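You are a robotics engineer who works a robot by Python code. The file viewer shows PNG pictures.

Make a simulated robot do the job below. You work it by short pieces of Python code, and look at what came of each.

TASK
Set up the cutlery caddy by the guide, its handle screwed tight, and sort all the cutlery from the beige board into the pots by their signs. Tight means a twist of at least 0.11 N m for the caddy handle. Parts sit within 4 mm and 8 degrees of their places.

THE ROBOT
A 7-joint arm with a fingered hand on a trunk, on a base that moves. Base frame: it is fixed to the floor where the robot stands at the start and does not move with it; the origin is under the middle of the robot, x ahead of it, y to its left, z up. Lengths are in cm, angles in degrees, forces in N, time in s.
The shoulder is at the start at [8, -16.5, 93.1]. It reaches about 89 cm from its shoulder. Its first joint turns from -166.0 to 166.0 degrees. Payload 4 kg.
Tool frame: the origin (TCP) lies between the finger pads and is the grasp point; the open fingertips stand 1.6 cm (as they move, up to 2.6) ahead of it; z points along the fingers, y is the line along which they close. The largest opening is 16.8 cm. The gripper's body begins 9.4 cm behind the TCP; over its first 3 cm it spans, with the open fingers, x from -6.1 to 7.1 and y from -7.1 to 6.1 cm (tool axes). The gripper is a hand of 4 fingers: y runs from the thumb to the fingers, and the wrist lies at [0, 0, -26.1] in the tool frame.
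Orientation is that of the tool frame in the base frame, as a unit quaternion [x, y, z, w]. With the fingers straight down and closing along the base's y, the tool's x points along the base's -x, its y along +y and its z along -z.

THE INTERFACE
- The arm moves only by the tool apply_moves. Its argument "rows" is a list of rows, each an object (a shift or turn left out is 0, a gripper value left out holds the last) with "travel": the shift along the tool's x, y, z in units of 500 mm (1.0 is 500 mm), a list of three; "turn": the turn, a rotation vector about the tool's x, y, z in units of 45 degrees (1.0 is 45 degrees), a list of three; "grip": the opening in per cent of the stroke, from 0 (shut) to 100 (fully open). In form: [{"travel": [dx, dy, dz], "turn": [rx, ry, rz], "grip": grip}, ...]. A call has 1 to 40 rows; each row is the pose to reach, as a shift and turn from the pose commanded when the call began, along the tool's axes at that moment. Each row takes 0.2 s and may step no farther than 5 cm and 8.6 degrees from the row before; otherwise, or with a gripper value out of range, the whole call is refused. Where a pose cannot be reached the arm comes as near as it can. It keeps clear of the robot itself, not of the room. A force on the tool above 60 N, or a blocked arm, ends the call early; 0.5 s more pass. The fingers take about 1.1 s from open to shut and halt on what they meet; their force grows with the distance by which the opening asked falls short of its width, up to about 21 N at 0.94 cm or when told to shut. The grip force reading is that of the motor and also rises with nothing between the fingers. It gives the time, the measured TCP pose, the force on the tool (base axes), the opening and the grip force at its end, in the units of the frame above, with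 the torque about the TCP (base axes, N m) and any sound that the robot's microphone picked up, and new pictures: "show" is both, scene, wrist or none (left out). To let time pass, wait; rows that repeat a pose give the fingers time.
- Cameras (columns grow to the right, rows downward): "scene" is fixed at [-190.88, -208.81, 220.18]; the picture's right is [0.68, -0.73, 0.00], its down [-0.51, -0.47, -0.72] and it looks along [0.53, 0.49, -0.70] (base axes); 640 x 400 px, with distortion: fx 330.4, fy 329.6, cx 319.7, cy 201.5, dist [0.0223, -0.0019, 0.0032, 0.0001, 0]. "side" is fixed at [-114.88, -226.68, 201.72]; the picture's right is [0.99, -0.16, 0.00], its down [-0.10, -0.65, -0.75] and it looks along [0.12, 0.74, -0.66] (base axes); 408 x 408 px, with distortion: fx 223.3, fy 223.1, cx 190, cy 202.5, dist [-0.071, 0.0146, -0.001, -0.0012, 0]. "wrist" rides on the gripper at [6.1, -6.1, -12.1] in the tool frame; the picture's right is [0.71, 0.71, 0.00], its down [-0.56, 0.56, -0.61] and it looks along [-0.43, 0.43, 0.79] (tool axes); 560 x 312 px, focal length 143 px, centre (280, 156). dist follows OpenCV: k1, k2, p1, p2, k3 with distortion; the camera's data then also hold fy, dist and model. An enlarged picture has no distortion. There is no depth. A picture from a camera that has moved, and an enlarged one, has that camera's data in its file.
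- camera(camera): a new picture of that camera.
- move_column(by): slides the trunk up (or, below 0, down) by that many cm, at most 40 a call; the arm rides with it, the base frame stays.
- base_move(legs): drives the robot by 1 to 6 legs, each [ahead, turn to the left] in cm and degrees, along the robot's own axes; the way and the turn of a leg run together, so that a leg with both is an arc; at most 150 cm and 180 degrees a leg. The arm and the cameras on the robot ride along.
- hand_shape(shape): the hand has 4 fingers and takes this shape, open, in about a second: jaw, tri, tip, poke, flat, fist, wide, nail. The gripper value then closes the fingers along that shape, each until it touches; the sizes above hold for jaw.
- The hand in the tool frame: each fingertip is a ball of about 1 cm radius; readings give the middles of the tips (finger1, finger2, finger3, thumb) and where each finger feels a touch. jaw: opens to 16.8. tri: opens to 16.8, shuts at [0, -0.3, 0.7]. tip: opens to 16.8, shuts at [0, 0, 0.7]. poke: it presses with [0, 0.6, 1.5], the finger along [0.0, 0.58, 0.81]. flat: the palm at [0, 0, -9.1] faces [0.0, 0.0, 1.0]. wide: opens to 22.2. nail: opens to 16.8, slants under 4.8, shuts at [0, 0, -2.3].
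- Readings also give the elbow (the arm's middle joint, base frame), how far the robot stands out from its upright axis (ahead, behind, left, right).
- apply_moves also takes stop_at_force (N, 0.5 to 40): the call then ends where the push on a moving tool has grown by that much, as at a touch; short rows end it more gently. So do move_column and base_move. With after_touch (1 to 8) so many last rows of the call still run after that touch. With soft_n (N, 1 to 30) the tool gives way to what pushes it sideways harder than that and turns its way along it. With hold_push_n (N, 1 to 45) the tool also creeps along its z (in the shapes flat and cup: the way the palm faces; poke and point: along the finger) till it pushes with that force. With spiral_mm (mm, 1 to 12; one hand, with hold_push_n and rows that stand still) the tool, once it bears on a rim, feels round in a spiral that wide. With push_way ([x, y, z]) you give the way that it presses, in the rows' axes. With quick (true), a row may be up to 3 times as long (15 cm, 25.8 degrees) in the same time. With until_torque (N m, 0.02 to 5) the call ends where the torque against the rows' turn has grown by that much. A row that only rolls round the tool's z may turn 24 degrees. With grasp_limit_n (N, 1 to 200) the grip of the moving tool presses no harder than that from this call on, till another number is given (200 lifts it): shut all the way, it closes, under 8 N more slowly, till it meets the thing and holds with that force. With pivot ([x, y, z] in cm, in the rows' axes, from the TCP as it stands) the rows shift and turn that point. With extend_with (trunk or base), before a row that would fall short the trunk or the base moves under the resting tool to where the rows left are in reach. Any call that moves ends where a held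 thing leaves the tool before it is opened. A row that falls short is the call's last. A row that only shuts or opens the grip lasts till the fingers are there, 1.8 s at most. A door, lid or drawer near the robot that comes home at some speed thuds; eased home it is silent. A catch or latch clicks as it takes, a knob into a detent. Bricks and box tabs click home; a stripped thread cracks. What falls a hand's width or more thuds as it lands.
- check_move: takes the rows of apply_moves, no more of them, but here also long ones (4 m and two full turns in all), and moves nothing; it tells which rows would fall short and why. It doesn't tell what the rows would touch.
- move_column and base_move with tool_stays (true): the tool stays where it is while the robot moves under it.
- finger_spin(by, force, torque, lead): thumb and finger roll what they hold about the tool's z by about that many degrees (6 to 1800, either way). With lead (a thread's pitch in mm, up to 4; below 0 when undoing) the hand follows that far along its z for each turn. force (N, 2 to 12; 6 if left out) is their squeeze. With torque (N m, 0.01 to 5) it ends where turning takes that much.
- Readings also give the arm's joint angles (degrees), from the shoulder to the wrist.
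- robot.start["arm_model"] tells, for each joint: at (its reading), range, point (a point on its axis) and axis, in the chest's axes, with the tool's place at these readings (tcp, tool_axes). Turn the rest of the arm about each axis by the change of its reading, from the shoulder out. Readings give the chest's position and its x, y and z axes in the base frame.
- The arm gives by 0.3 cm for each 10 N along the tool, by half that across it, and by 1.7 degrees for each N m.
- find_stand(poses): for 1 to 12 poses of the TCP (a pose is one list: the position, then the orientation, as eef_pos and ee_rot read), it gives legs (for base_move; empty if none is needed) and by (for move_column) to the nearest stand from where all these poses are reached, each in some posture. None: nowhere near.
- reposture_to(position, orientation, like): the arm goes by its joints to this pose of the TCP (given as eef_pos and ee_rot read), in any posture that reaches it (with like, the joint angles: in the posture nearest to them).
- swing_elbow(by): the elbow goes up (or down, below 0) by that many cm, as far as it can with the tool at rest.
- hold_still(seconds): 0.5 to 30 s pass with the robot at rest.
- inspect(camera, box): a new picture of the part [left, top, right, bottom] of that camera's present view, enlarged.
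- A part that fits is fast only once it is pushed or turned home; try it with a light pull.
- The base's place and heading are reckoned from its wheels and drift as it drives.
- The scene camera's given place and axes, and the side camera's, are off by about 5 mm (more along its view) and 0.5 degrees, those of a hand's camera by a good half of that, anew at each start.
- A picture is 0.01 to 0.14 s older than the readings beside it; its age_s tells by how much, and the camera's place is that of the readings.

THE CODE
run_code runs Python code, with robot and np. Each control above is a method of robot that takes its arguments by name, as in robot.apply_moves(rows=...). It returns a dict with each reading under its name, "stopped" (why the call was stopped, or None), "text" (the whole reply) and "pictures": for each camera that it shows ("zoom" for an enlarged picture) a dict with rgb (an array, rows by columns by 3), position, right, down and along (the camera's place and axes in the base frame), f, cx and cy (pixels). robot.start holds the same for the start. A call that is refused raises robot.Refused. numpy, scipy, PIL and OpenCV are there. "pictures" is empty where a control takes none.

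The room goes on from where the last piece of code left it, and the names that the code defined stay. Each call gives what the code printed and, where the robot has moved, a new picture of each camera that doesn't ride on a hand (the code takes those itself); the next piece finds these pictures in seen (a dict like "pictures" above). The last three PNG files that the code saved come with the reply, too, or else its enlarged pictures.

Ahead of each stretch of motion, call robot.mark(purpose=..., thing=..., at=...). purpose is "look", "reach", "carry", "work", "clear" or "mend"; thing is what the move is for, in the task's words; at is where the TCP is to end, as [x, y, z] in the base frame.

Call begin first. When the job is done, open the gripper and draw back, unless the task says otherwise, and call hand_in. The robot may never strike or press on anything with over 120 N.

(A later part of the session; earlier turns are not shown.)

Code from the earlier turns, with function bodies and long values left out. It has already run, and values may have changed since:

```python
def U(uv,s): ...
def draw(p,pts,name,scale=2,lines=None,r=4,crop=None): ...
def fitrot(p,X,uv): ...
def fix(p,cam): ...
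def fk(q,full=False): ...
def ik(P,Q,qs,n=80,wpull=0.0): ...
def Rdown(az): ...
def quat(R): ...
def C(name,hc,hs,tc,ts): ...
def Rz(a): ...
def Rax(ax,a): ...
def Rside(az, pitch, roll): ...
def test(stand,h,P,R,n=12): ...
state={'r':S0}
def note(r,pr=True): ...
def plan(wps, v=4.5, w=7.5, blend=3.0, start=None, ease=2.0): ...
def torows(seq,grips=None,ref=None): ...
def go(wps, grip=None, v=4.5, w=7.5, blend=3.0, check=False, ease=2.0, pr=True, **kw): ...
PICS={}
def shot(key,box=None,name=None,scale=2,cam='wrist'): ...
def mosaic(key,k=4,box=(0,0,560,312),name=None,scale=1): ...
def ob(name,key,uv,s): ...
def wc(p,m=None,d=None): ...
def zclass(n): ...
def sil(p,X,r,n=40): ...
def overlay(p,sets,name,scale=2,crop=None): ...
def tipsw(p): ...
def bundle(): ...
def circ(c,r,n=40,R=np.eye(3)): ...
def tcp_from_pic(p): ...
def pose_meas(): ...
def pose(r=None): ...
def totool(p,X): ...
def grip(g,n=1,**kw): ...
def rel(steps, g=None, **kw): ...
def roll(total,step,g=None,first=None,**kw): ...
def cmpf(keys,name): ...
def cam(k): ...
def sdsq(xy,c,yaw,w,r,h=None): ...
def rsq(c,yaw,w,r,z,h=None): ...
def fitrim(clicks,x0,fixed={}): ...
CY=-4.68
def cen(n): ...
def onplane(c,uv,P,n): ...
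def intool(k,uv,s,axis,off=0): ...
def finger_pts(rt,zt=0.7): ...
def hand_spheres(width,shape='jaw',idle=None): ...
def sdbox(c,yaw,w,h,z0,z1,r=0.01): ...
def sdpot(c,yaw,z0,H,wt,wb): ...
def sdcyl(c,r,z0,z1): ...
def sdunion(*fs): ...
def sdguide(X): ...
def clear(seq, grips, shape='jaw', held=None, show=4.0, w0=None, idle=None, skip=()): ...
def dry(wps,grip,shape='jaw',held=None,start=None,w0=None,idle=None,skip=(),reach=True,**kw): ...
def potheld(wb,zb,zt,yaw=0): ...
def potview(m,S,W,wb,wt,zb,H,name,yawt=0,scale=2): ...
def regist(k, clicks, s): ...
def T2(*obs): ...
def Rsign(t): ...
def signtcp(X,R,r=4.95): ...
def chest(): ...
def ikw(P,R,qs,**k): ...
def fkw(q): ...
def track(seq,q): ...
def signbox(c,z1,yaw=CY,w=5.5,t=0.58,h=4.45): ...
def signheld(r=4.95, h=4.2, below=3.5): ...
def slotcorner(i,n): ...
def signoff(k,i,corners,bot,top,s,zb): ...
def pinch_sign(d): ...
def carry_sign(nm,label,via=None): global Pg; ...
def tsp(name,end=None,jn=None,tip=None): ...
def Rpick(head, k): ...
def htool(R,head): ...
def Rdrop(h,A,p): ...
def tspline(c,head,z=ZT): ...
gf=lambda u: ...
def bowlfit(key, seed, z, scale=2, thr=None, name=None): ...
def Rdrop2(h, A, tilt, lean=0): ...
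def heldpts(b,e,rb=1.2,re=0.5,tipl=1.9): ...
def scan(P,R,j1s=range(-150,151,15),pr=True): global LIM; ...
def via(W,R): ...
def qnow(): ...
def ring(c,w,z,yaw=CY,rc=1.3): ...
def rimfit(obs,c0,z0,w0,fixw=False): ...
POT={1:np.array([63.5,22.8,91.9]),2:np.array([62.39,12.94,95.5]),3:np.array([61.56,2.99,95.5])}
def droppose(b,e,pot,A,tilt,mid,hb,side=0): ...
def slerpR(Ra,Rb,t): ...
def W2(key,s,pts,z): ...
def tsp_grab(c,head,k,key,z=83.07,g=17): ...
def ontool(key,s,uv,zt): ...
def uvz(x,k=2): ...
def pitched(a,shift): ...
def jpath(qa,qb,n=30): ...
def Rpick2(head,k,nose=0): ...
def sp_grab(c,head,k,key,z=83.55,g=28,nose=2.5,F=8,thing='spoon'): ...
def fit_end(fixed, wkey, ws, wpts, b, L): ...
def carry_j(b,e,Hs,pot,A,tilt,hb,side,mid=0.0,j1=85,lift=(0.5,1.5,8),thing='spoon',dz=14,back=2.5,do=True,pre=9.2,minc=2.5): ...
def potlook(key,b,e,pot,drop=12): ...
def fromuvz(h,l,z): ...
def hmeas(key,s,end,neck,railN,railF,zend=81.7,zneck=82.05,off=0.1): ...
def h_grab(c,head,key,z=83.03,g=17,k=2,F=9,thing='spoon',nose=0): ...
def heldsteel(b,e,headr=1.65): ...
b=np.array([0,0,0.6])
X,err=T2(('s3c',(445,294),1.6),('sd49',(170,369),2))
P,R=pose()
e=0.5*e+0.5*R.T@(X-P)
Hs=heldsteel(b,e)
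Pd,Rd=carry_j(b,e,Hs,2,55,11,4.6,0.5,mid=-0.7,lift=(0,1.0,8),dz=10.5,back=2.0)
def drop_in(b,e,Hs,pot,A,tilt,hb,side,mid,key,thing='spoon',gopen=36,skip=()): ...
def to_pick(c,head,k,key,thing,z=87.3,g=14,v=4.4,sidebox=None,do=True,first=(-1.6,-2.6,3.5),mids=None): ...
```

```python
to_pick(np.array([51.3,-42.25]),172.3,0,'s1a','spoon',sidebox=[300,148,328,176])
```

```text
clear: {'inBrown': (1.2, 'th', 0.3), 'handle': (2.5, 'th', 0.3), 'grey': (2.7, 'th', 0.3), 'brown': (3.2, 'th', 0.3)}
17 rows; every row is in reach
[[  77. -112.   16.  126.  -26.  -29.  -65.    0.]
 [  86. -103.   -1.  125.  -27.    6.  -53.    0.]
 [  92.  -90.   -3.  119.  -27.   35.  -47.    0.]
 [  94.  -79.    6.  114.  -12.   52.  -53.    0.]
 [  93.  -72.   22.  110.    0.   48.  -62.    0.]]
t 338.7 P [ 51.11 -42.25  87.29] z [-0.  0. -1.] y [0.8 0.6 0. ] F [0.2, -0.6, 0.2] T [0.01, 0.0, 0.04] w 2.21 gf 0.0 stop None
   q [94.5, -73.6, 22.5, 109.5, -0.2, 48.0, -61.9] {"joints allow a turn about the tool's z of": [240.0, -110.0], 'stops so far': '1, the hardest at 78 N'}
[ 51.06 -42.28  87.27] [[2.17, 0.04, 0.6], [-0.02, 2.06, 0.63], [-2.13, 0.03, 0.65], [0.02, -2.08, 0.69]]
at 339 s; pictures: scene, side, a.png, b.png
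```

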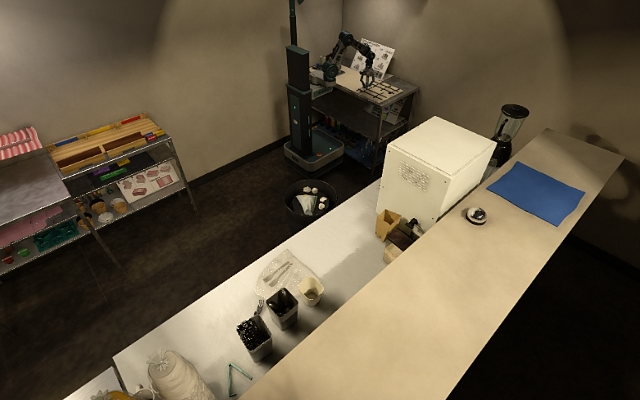

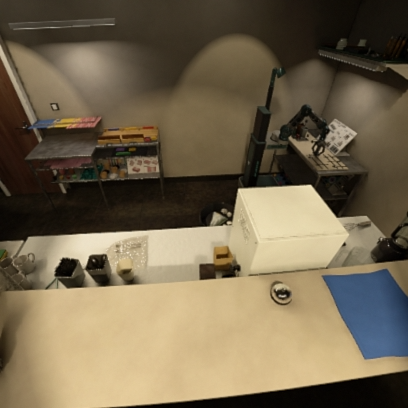

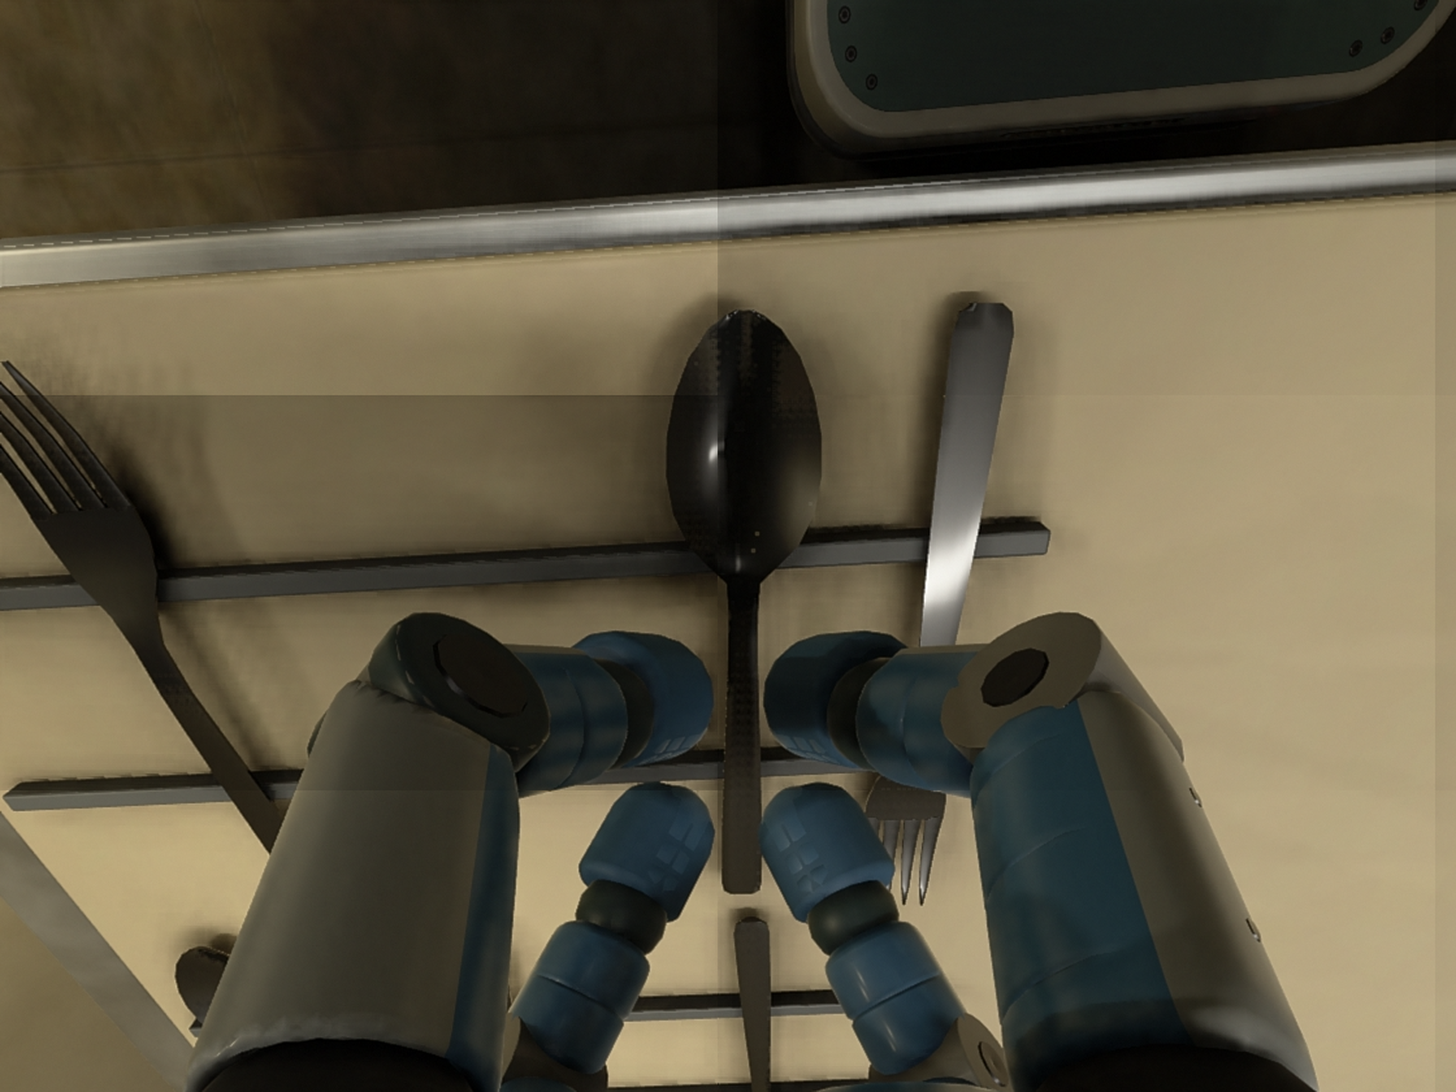

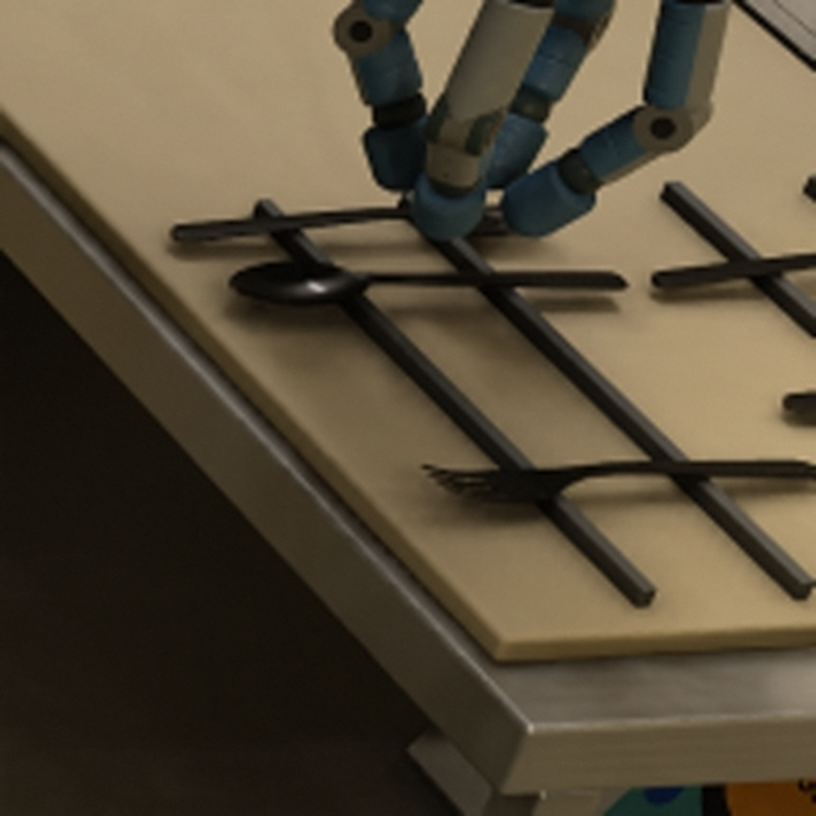

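```python
def h_grab(c,head,key,z=83.02,g=14,k=2,F=5,thing='spoon',nose=0):
    Rp=Rpick2(head,k,nose); tg=np.r_[c[:2],z]+Rz(head)[:,0]*np.sin(np.radians(nose))*0.7
    robot.mark(purpose='reach',thing=thing,at=tg.tolist())
    r=go([(tg+[0,0,2.2],Rp),(tg,Rp)],grip=g,v=1.0,blend=0.6,ease=2.0)
    P,R=pose(); print(P,tg,r['fingertips'],r.get('touch'))
    if r['stopped'] or r['force'][2]>6: return r
    d=np.clip(tg-P,-0.3,0.3); d[2]=np.clip(d[2],-0.12,0.1)
    r=rel([d]*4,g=0,grasp_limit_n=F)
    print(pose()[0],r['fingertips'],r.get('touch'))
    mosaic(key,k=3,box=(190,0,370,220),name='a.png',scale=1.5); return r
c,head,sg=hmeas('s1a',1.3,(741,893),(744,583),(742,767),(745,556),off=0); print(c)
r=h_grab(c,head,'s1b',k=0)
p=shot('sd50',[306,152,324,170],'b.png',scale=2,cam='side')
```

```text
end [ 58.92 -43.09  81.7 ] neck s 10.34 rails 4.82 10.81 grasp s 7.81 head 172.7
[ 51.17 -42.09]
t 340.4 P [ 51.33 -42.03  83.23] z [-0.   -0.01 -1.  ] y [ 0.79  0.61 -0.01] F [0.3, -0.6, -0.1] T [-0.03, 0.03, 0.03] w 2.21 gf 0.0 stop None
   q [93.7, -73.9, 27.6, 111.7, 0.8, 40.5, -61.9] {"joints allow a turn about the tool's z of": [240.0, -110.0], 'stops so far': '1, the hardest at 78 N'}
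[ 51.33 -42.01  83.2 ] [ 51.17 -42.09  83.02] [[2.17, 0.04, 0.6], [-0.02, 2.06, 0.63], [-2.13, 0.03, 0.65], [0.02, -2.08, 0.69]] None
t 341.6 P [ 51.18 -42.16  82.99] z [ 0.   -0.01 -1.  ] y [ 0.79  0.61 -0.  ] F [0.3, 0.2, 0.0] T [-0.01, -0.01, -0.01] w 1.49 gf 5.4 stop None
   q [93.9, -73.9, 27.7, 111.8, 0.8, 40.2, -62.1] {'mean force': [0.09, -0.05, 0.74], 'touch': [[1.16, -0.52, 0.6], [-0.51, 1.2, 0.56], [-1.22, 0.54, 0.58], [0.5, -1.02, 0.6]], "joints allow a turn about the tool's z of": [240.0, -110.0], 'stops so far': '1, the hardest at 78 N'}
[ 51.19 -42.19  82.98] [[1.69, -0.08, 0.62], [-0.06, 1.66, 0.54], [-1.69, 0.09, 0.51], [0.03, -1.57, 0.64]] [[1.16, -0.52, 0.6], [-0.51, 1.2, 0.56], [-1.22, 0.54, 0.58], [0.5, -1.02, 0.6]]
at 342 s; pictures: scene, side, a.png, b.png
```

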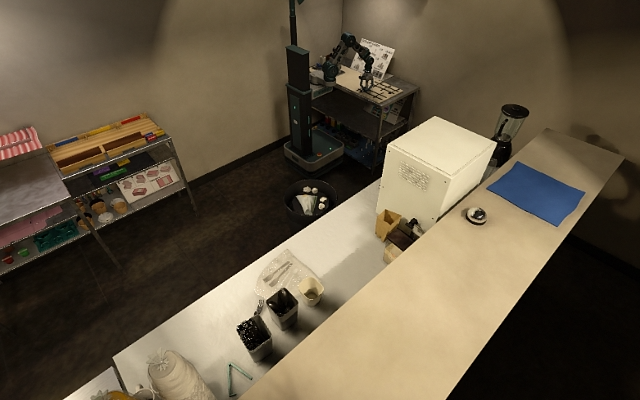

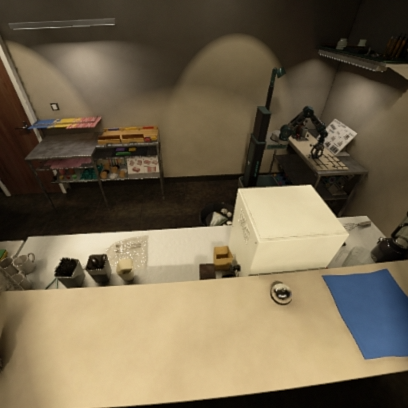

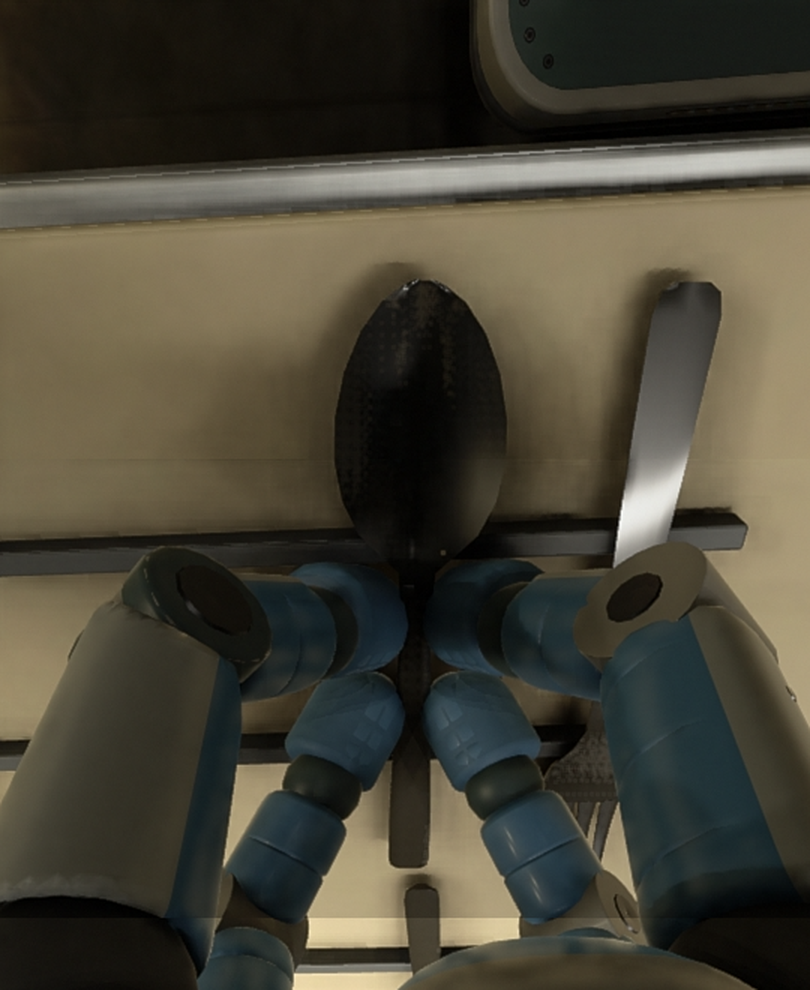

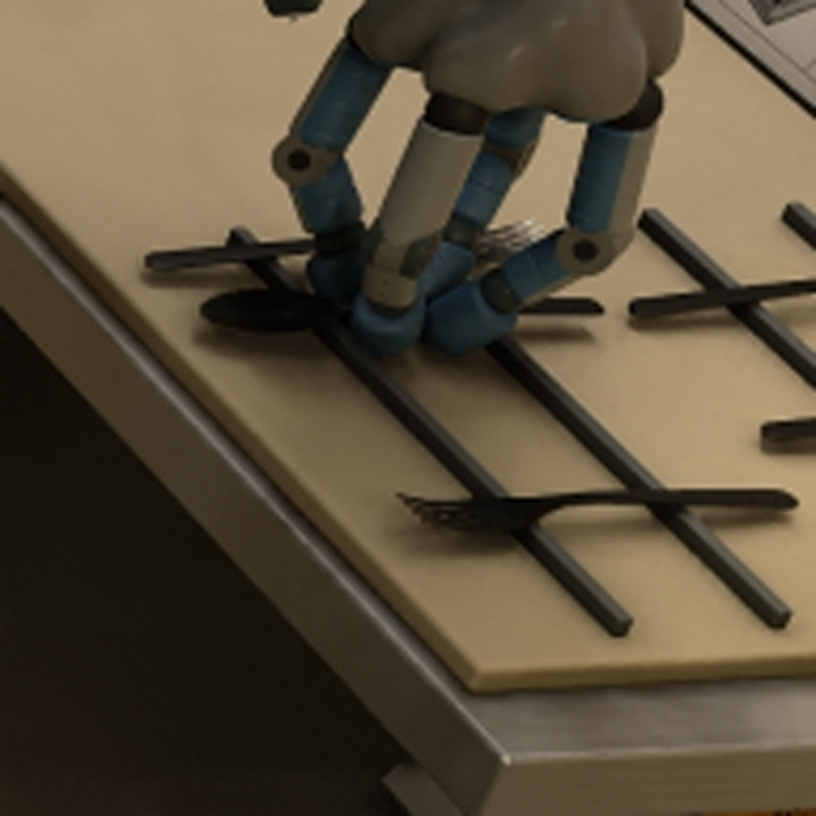

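```python
b=np.array([0,0,0.6]); e=ontool('s1b',1.5,(408,867),1.15); X,err=T2(('s1b',(408,867),1.5),('sd50',(605,308),2)); P,R=pose(); print(uvz(e),uvz(R.T@(X-P)),err)
Hs=heldsteel(b,e)
Pd,Rd=carry_j(b,e,Hs,2,55,14,5.0,0.8,mid=-0.65,lift=(0.5,1.0,8),dz=10.5,back=2.0,j1=88)
potlook('s1e',b,e,2)
```

```text
[-7.81 -0.06  1.15] [-8.08 -0.07  1.31] [0.05 0.05]
[  88. -120.    8.  117.  -26.  -14.  119.] clear: {'grey': (4.3, 'held', np.float64(0.8)), 'inBrown': (5.0, 'held', np.float64(0.9)), 'handle': (5.9, 'held', np.float64(0.9)), 'brown': (6.9, 'held', np.float64(0.9))}
Traceback (most recent call last):
  File "code157", line 3, in <module>
    Pd,Rd=carry_j(b,e,Hs,2,55,14,5.0,0.8,mid=-0.65,lift=(0.5,1.0,8),dz=10.5,back=2.0,j1=88)
          ~~~~~~~^^^^^^^^^^^^^^^^^^^^^^^^^^^^^^^^^^^^^^^^^^^^^^^^^^^^^^^^^^^^^^^^^^^^^^^^^^
  File "code143", line 10, in carry_j
    r=note(robot.reposture_to(position=PE.tolist(),orientation=list(map(float,quat(Rd))),like=[float(x) for x in qb]))
           ~~~~~~~~~~~~~~~~~~^^^^^^^^^^^^^^^^^^^^^^^^^^^^^^^^^^^^^^^^^^^^^^^^^^^^^^^^^^^^^^^^^^^^^^^^^^^^^^^^^^^^^^^^
Refused: it found no way there; nothing moved
at 343 s; pictures: scene, side
```

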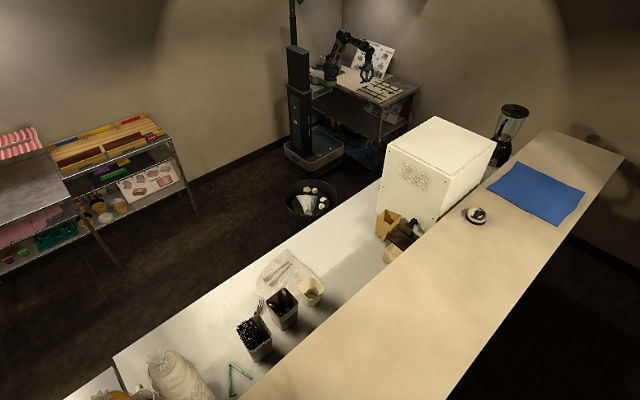

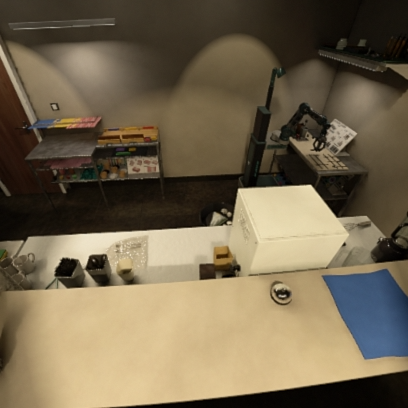

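```python
P,R=pose(); print(state['r']['joint angles'],state['r'].get('touch'))
def carry_wps(Pd,Rd,A,pot):
    P,R=pose(); yl=Pd[1]
    return [(np.array([0.5*P[0]+0.5*66,0.62*P[1]+0.38*yl,99.5]),slerpR(R,Rd,0.3)),(np.array([65,yl-11,109.5]),slerpR(R,Rd,0.7)),(Pd+[0,0,9.5]-Rz(A)[:,0]*1.5,slerpR(R,Rd,0.97)),(Pd+[0,0,6.5],Rd)]
Pd,Rd=droppose(b,e,2,55,14,-0.65,5.0,side=0.8)
wps=carry_wps(Pd,Rd,55,2)
seq=dry(wps,10,held=Hs,v=4.0); print(np.round(track(seq+plan([(Pd,Rd)],start=seq[-1][:2]),qnow())[::-3][::-1]))
full=plan(wps+[(Pd,Rd)],v=4.0); print(robot.check_move(rows=torows(full))['text'].split('\nfingertips')[0])
```

```text
[91.6, -73.1, 16.1, 110.1, 1.0, 53.6, -60.9] [[1.2, -0.48, 0.58], [-0.47, 1.24, 0.67], [-1.15, 0.49, 0.59], [0.46, -1.02, 0.64]]
clear: {'inBrown': (1.9, 'held', 4.0), 'brown': (3.9, 'held', 4.0)}
21 rows; every row is in reach
[[ 91. -73.  16. 109.  -1.  56. -57.   0.]
 [ 82. -67.  15. 104. -24.  66. -21.   0.]
 [ 67. -51.  16. 101. -57.  65.  25.   0.]
 [ 57. -44.  14. 103. -71.  52.  56.   0.]
 [ 51. -46.   9. 109. -68.  35.  75.   0.]
 [ 47. -54.  -2. 125. -56.  13.  89.   0.]
 [ 36. -65. -18. 147. -32. -12. 111.   0.]
 [ 40. -81.  -7. 147. -20. -29. 119.   0.]
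 [ 45. -84.   8. 147. -26. -43. 110.   0.]]
every row is in reach
at 343 s; pictures: scene, side
```

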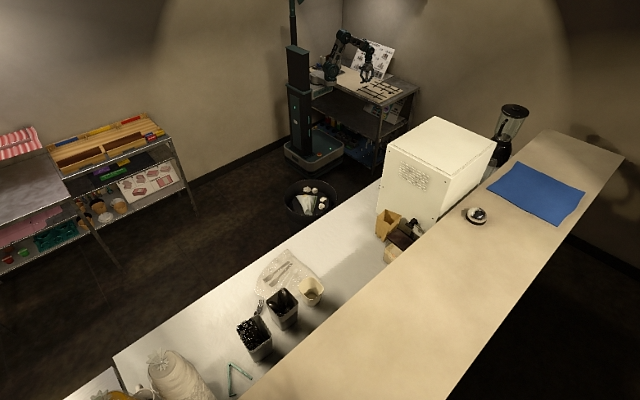

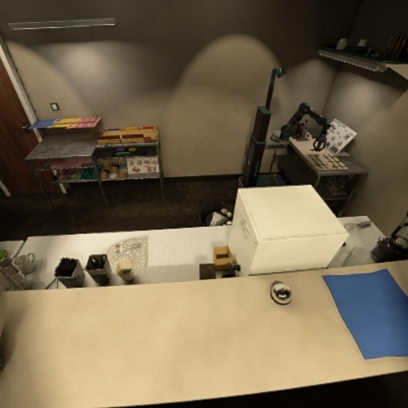

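```python
def arc_wps(Pd,Rd,A,j1=88,dz=10.5,back=2.0,lift=None,n=8,bump=0.0):
    P,R=pose(); w0=[] if lift is None else [(P+lift,R)]
    ql=qnow() if lift is None else track(plan(w0),qnow())[-1,:7]
    PE=Pd+[0,0,dz]-Rz(A)[:,0]*back; qb=scan(PE,Rd,[j1],pr=False)[0][0]
    s=jpath(ql,qb,n+1)[1:]
    return w0+[(p_+[0,0,bump*np.sin(np.pi*t)],r_) for p_,r_,t in s]
for j1 in(88,98):
    wps=arc_wps(Pd,Rd,55,j1)+[(Pd+[0,0,5.5],Rd)]
    seq=dry(wps,10,held=Hs,v=4.0); print(np.round(track(seq+plan([(Pd,Rd)],start=seq[-1][:2]),qnow())[::-3][::-1]))
```

```text
clear: {'inBrown': (0.9, 'held', 9.0), 'brown': (2.9, 'held', 9.0), 'handle': (3.8, 'f2', 9.0)}
24 rows; every row is in reach
[[  90.  -76.   14.  112.   -3.   46.  -40.    0.]
 [  87.  -82.   12.  115.   -7.   34.  -11.    0.]
 [  84.  -87.    9.  118.  -11.   24.   17.    0.]
 [  82.  -93.    7.  120.  -15.   14.   43.    0.]
 [  80.  -98.    5.  122.  -18.    5.   68.    0.]
 [  78. -104.    4.  123.  -21.   -4.   91.    0.]
 [  77. -110.    2.  124.  -23.  -12.  113.    0.]
 [  74. -112.   11.  125.  -22.  -25.  118.    0.]
 [  74. -111.   20.  127.  -26.  -35.  112.    0.]]
clear: {'inBrown': (0.9, 'held', 9.0), 'brown': (2.9, 'held', 9.0), 'handle': (3.8, 'f2', 9.0)}
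24 rows; every row is in reach
[[  90.  -76.   14.  112.   -3.   46.  -41.    0.]
 [  87.  -81.   12.  115.   -8.   35.  -11.    0.]
 [  85.  -86.    9.  118.  -13.   24.   16.    0.]
 [  82.  -92.    7.  120.  -16.   14.   42.    0.]
 [  80.  -97.    5.  122.  -19.    5.   67.    0.]
 [  78. -103.    3.  123.  -22.   -4.   90.    0.]
 [  77. -109.    2.  124.  -23.  -12.  113.    0.]
 [  74. -112.   11.  125.  -22.  -25.  118.    0.]
 [  73. -110.   20.  127.  -26.  -35.  112.    0.]]
at 343 s; pictures: scene, side
```

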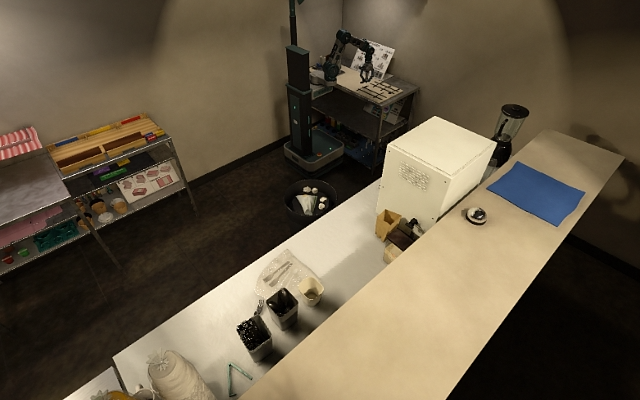

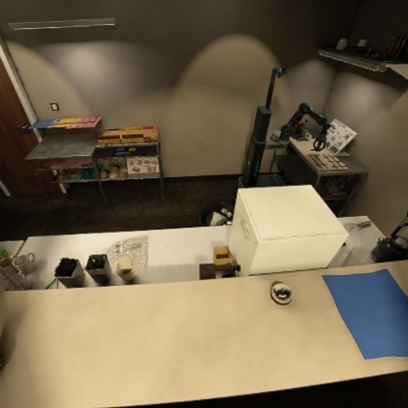

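```python
wps=arc_wps(Pd,Rd,55,88)+[(Pd+[0,0,6.0],Rd)]
robot.mark(purpose='carry',thing='spoon',at=Pd.tolist())
r=go(wps,v=4.0); print(r['fingertips'],r.get('touch'),pose()[0],Pd)
potlook('s1e',b,e,2)
mosaic('s1e2',k=3,box=(170,90,390,290)); P,R=pose()
overlay(PICS['s1e2'],[(cam('s1e2'),[ring(POT[2],6.6,95.5)],'red'),(cam('s1e2'),[np.array([P+R@b,P+R@e])],'lime')],'a.png',1.6)
```

```text
t 348.4 P [ 61.6   13.21 106.9 ] z [ 0.54  0.78 -0.31] y [ 0.46 -0.58 -0.67] F [-0.6, 0.3, 0.6] T [0.04, 0.0, 0.03] w 1.59 gf 4.5 stop None
   q [76.5, -113.4, 11.8, 122.7, -23.3, -23.4, 117.9] {'touch': [[1.21, -0.52, 0.58], [-0.5, 1.13, 0.57], [-1.14, 0.49, 0.59], [0.54, -1.03, 0.59]], "joints allow a turn about the tool's z of": [50.0, -290.0], 'stops so far': '1, the hardest at 78 N'}
[[1.69, -0.08, 0.62], [-0.06, 1.66, 0.54], [-1.69, 0.09, 0.51], [0.03, -1.57, 0.64]] [[1.21, -0.52, 0.58], [-0.5, 1.13, 0.57], [-1.14, 0.49, 0.59], [0.54, -1.03, 0.59]] [ 61.65  13.23 106.87] [ 61.58  13.18 100.69]
at 348 s; pictures: scene, side, b.png, c.png, a.png
```

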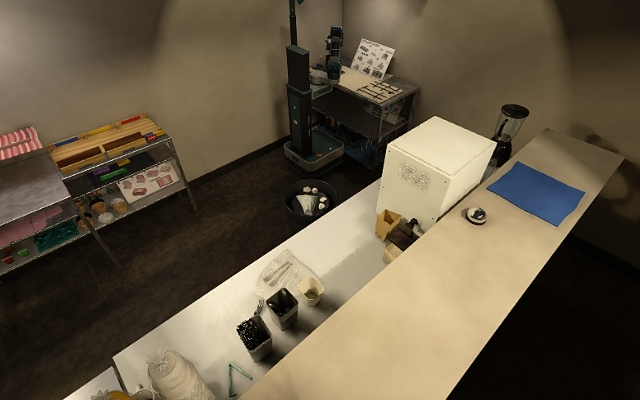

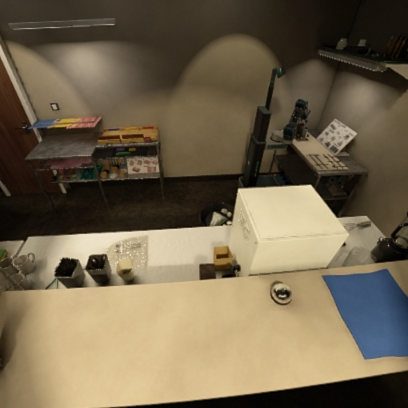

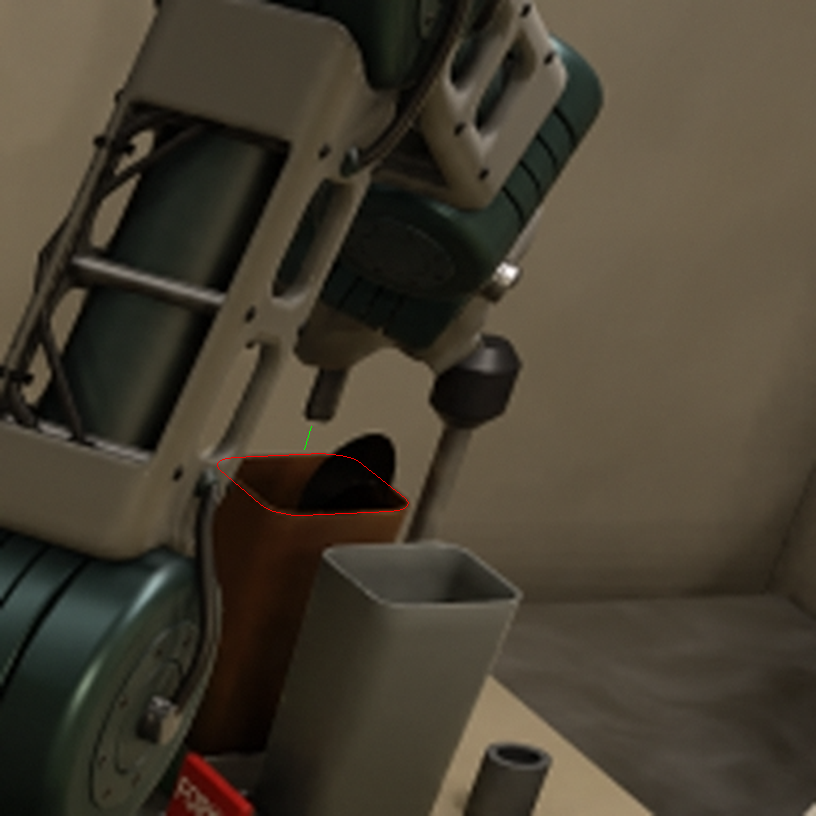

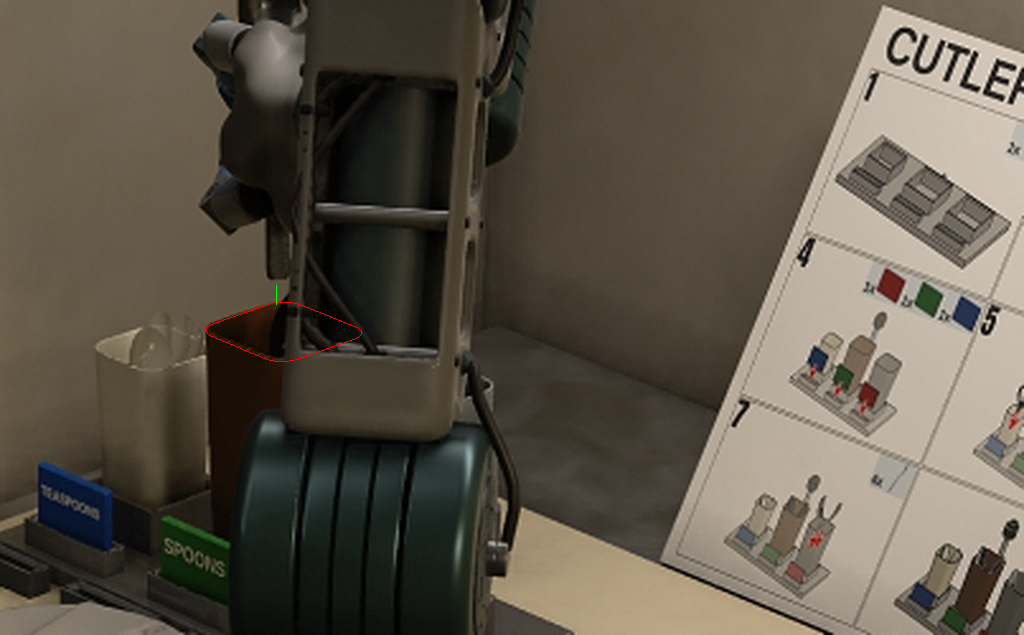

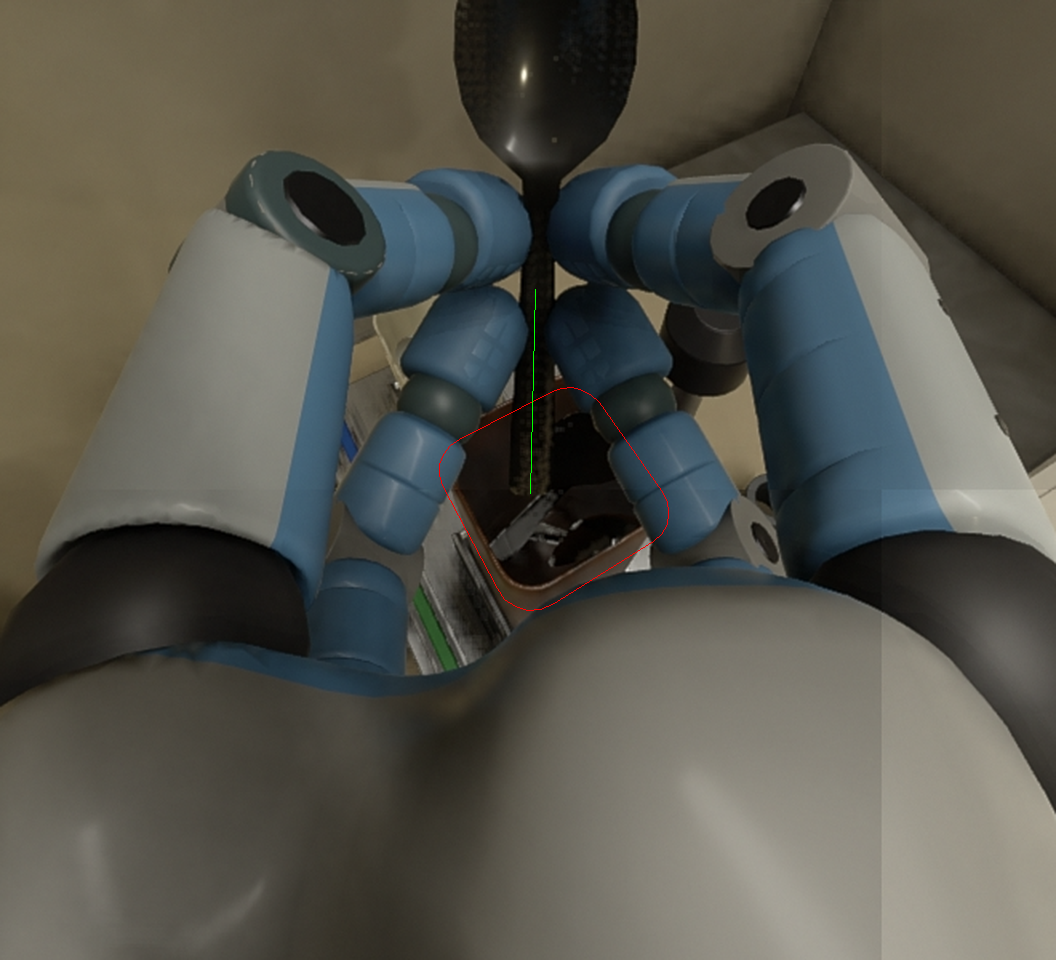

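```python
def drop_in(b,e,Hs,pot,A,tilt,hb,side,mid,key,thing='spoon',gopen=36,box=(170,0,390,200),rise=1.0):
    Pd,Rd=droppose(b,e,pot,A,tilt,mid,hb,side=side); P,R=pose()
    wps=([(Pd+[0,0,5.5],Rd)] if P[2]>Pd[2]+7 else [])+[(Pd,Rd)]; seq=plan(wps,v=1.8,blend=1.5)
    best=clear(seq,[10]*len(seq),held=Hs[9:],show=3,skip=('inBrown','inGrey') if pot==2 else ('inGrey',))
    print('end',[np.round(Rz(CY).T@(p_+r_@e-POT[pot]),1).tolist() for p_,r_,_ in seq[-5:]])
    if min(v[0] for v in best.values())<0.8: print('not moved'); return
    robot.mark(purpose='carry',thing=thing,at=Pd.tolist())
    r=go(wps,v=1.8,blend=1.5); print(pose()[0],Pd,r.get('touch'))
    if r['stopped'] or r['grip_force']<2: return
    robot.mark(purpose='clear',thing=thing,at=(Pd+[0,0,rise]).tolist())
    r=rel([(0,0,0.05),(0,0,0.5*rise),(0,0,rise),(0,0,rise)],g=gopen,grasp_limit_n=200); print(r['fingertips'],r.get('touch'),r.get('sound'))
    mosaic(key,k=3,box=box,name='a.png',scale=1.4); shot(key+'s',[296,112,316,132],'b.png',scale=2,cam='side')
drop_in(b,e,Hs,2,55,14,5.0,0.8,-0.5,'s1f',box=(170,70,390,270))
```

```text
clear: {'grey': (1.4, 'f2', 1.0), 'brown': (2.1, 'f2', 1.0), 'handle': (2.2, 'f1', 1.0)}
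end [[-1.4, -0.9, 2.0], [-1.4, -0.9, 0.5], [-1.4, -0.9, -1.1], [-1.4, -0.8, -2.1], [-1.4, -0.8, -2.6]]
t 350.2 P [ 61.65  13.16 100.46] z [ 0.54  0.78 -0.31] y [ 0.46 -0.59 -0.67] F [-0.1, 0.2, 0.5] T [0.01, 0.01, -0.02] w 1.55 gf 4.4 stop None
   q [77.8, -113.9, 22.2, 124.1, -26.7, -33.9, 111.2] {'touch': [[1.24, -0.53, 0.69], [-0.52, 1.2, 0.62], [-1.21, 0.46, 0.63], [0.55, -0.98, 0.59]], "joints allow a turn about the tool's z of": [60.0, -280.0], 'stops so far': '1, the hardest at 78 N'}
[ 61.63  13.17 100.49] [ 61.66  13.3  100.69] [[1.24, -0.53, 0.69], [-0.52, 1.2, 0.62], [-1.21, 0.46, 0.63], [0.55, -0.98, 0.59]]
t 352.0 P [ 61.55  13.22 101.59] z [ 0.54  0.78 -0.31] y [ 0.46 -0.59 -0.67] F [1.1, 0.6, 0.4] T [-0.01, -0.03, -0.01] w 6.08 gf 0.1 stop None
   q [77.8, -114.0, 20.3, 124.0, -25.9, -32.1, 112.4] {"joints allow a turn about the tool's z of": [60.0, -280.0], 'stops so far': '1, the hardest at 78 N'}
[[4.04, 0.0, 0.56], [-0.05, 4.0, 0.68], [-3.98, -0.02, 0.69], [0.03, -3.96, 0.56]] None None
at 352 s; pictures: scene, side, a.png, b.png
```

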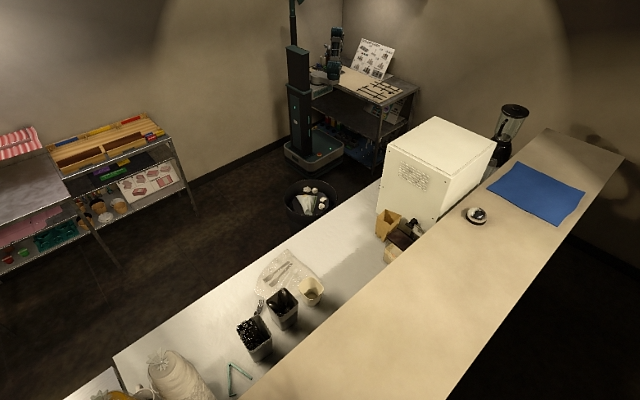

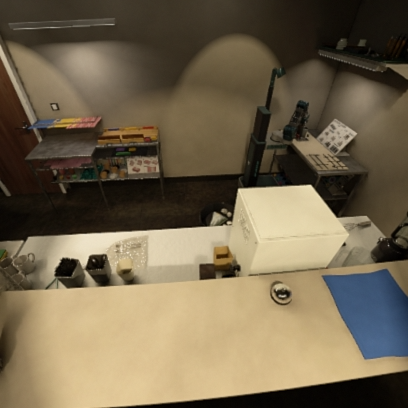

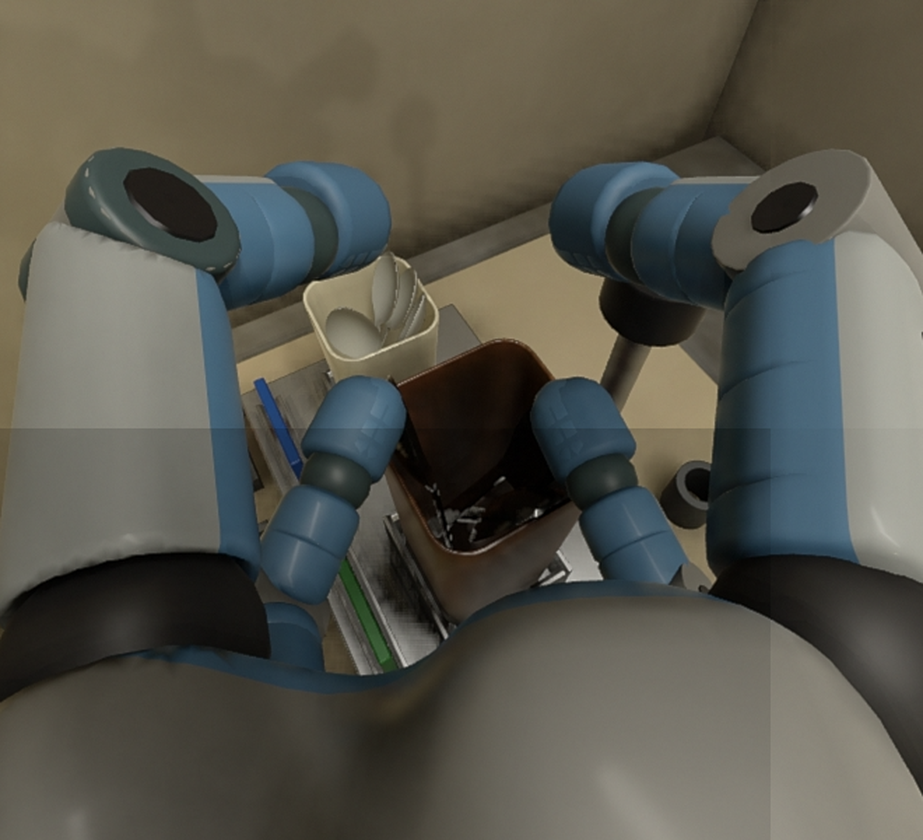

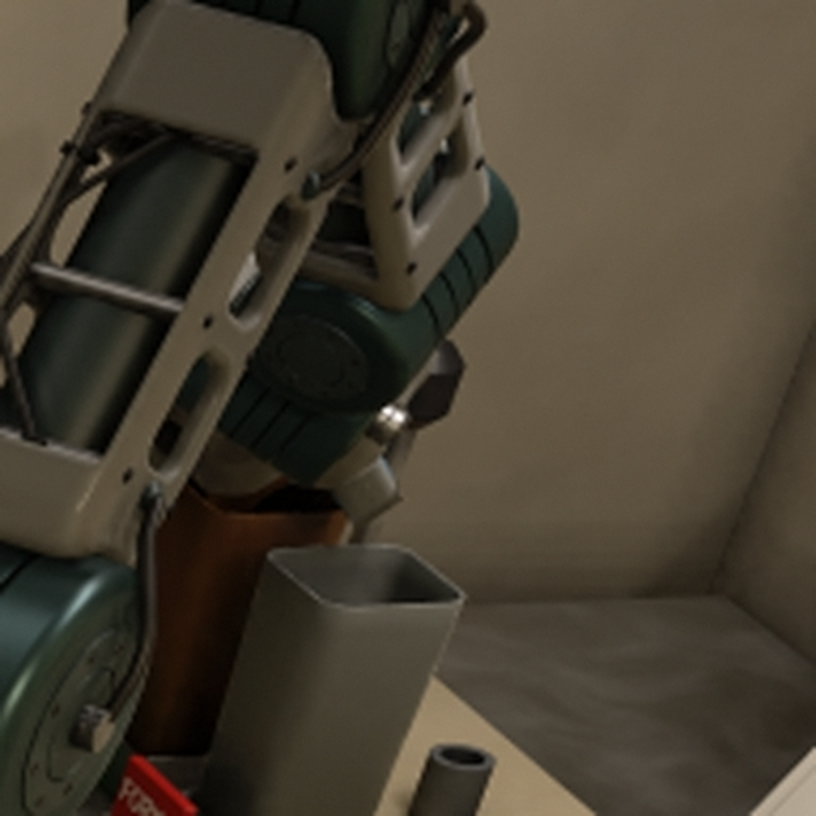

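```python
print('s4',W2('s3a',1.3,[(147,590)],82.05),W2('s3a',1.3,[(22,318)],81.82),W2('s3a',1.3,[(235,770)],81.8))
c=np.array([66.55,-62.95])
for z in(83,87.3):
    print(z); scan(np.r_[c,z],Rpick(173.4,2),range(25,70,10))
to_pick(c,173.4,2,'s4a','spoon',do=False,mids=[(np.array([62,-8,106.]),0.35),(np.array([64,-45,96.]),0.85)])
```

```text
s4 [[ 64.34 -62.5   82.05]] [[ 58.88 -62.03  81.82]] [[ 69.72 -63.19  81.8 ]]
83
    [25. 25. 73. 28.  0. 79. 87.] margin 26.0 J 4
    [35. 12. 67. 40.  0. 73. 90.] margin 38.0 J 4
    [45. -1. 65. 42.  0. 72. 93.] margin 40.0 J 4
    [ 55. -14.  67.  39.   0.  74.  96.] margin 37.0 J 4
    [ 65. -27.  74.  26.   0.  80.  99.] margin 24.0 J 4
87.3
    [25. 25. 73. 19.  0. 88. 87.] margin 17.0 J 4
    [35. 12. 64. 36.  0. 80. 90.] margin 34.0 J 4
    [45. -1. 63. 39.  0. 78. 93.] margin 37.0 J 6
    [ 55. -14.  65.  35.   0.  80.  96.] margin 33.0 J 4
    [ 65. -27.  75.  15.  -0.  90.  99.] margin 13.0 J 4
clear: {'inBrown': (1.1, 'f2', 0.3), 'handle': (2.6, 'f2', 0.3), 'grey': (2.7, 'f2', 0.3), 'brown': (3.2, 'f2', 0.3)}
21 rows; every row is in reach
[[  79. -114.   17.  125.  -26.  -29.  114.    0.]
 [  88. -104.   -1.  124.  -27.    6.  126.    0.]
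 [  92.  -85.    4.  112.  -33.   33.  128.    0.]
 [  88.  -66.   19.   94.  -29.   52.  126.    0.]
 [  77.  -44.   41.   66.  -16.   69.  116.    0.]
 [  59.  -19.   67.   31.   -0.   82.   97.    0.]]
not moved
at 352 s; pictures: scene, side
```

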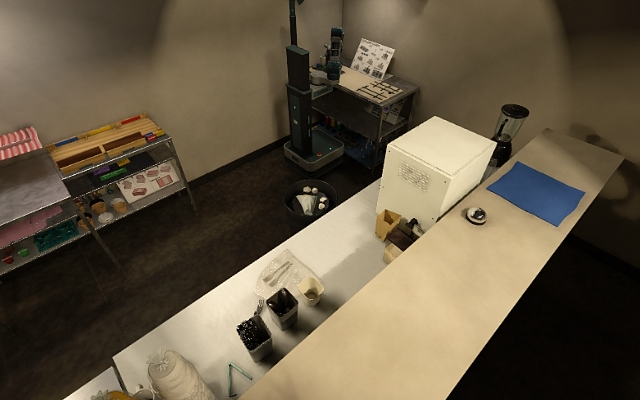

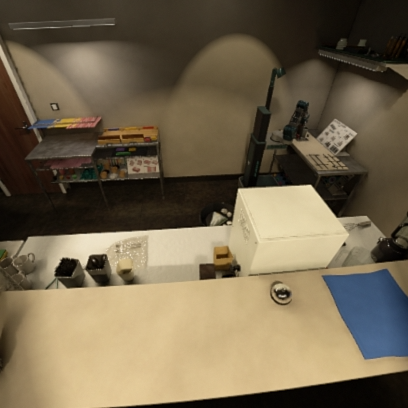

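```python
to_pick(c,173.4,2,'s4a','spoon',z=86.8,v=4.0,mids=[(np.array([62,-8,106.]),0.35),(np.array([64,-45,96.]),0.85)],sidebox=[322,154,350,182])
```

```text
clear: {'inBrown': (1.0, 'f2', 0.3), 'handle': (2.5, 'f2', 0.3), 'grey': (2.5, 'f2', 0.3), 'brown': (3.1, 'f2', 0.3)}
23 rows; every row is in reach
[[  84. -113.    6.  128.  -25.  -15.  120.    0.]
 [  90.  -97.   -1.  119.  -30.   19.  129.    0.]
 [  92.  -80.    8.  108.  -33.   38.  128.    0.]
 [  87.  -63.   22.   90.  -27.   55.  125.    0.]
 [  75.  -42.   43.   63.  -15.   70.  114.    0.]
 [  59.  -19.   67.   31.   -0.   81.   98.    0.]]
t 357.1 P [ 66.23 -62.87  86.52] z [-0.  0. -1.] y [-0.79 -0.61  0.  ] F [0.4, -0.2, 1.0] T [0.01, -0.03, 0.01] w 2.38 gf 0.1 stop None
   q [59.2, -19.1, 65.5, 35.1, 0.6, 79.7, 97.2] {"joints allow a turn about the tool's z of": [80.0, -300.0], 'stops so far': '1, the hardest at 78 N'}
[ 66.22 -63.03  86.51] [[2.11, 0.07, 0.73], [0.01, 2.09, 0.72], [-2.1, 0.05, 0.74], [0.01, -2.15, 0.6]]
at 357 s; pictures: scene, side, a.png, b.png
```

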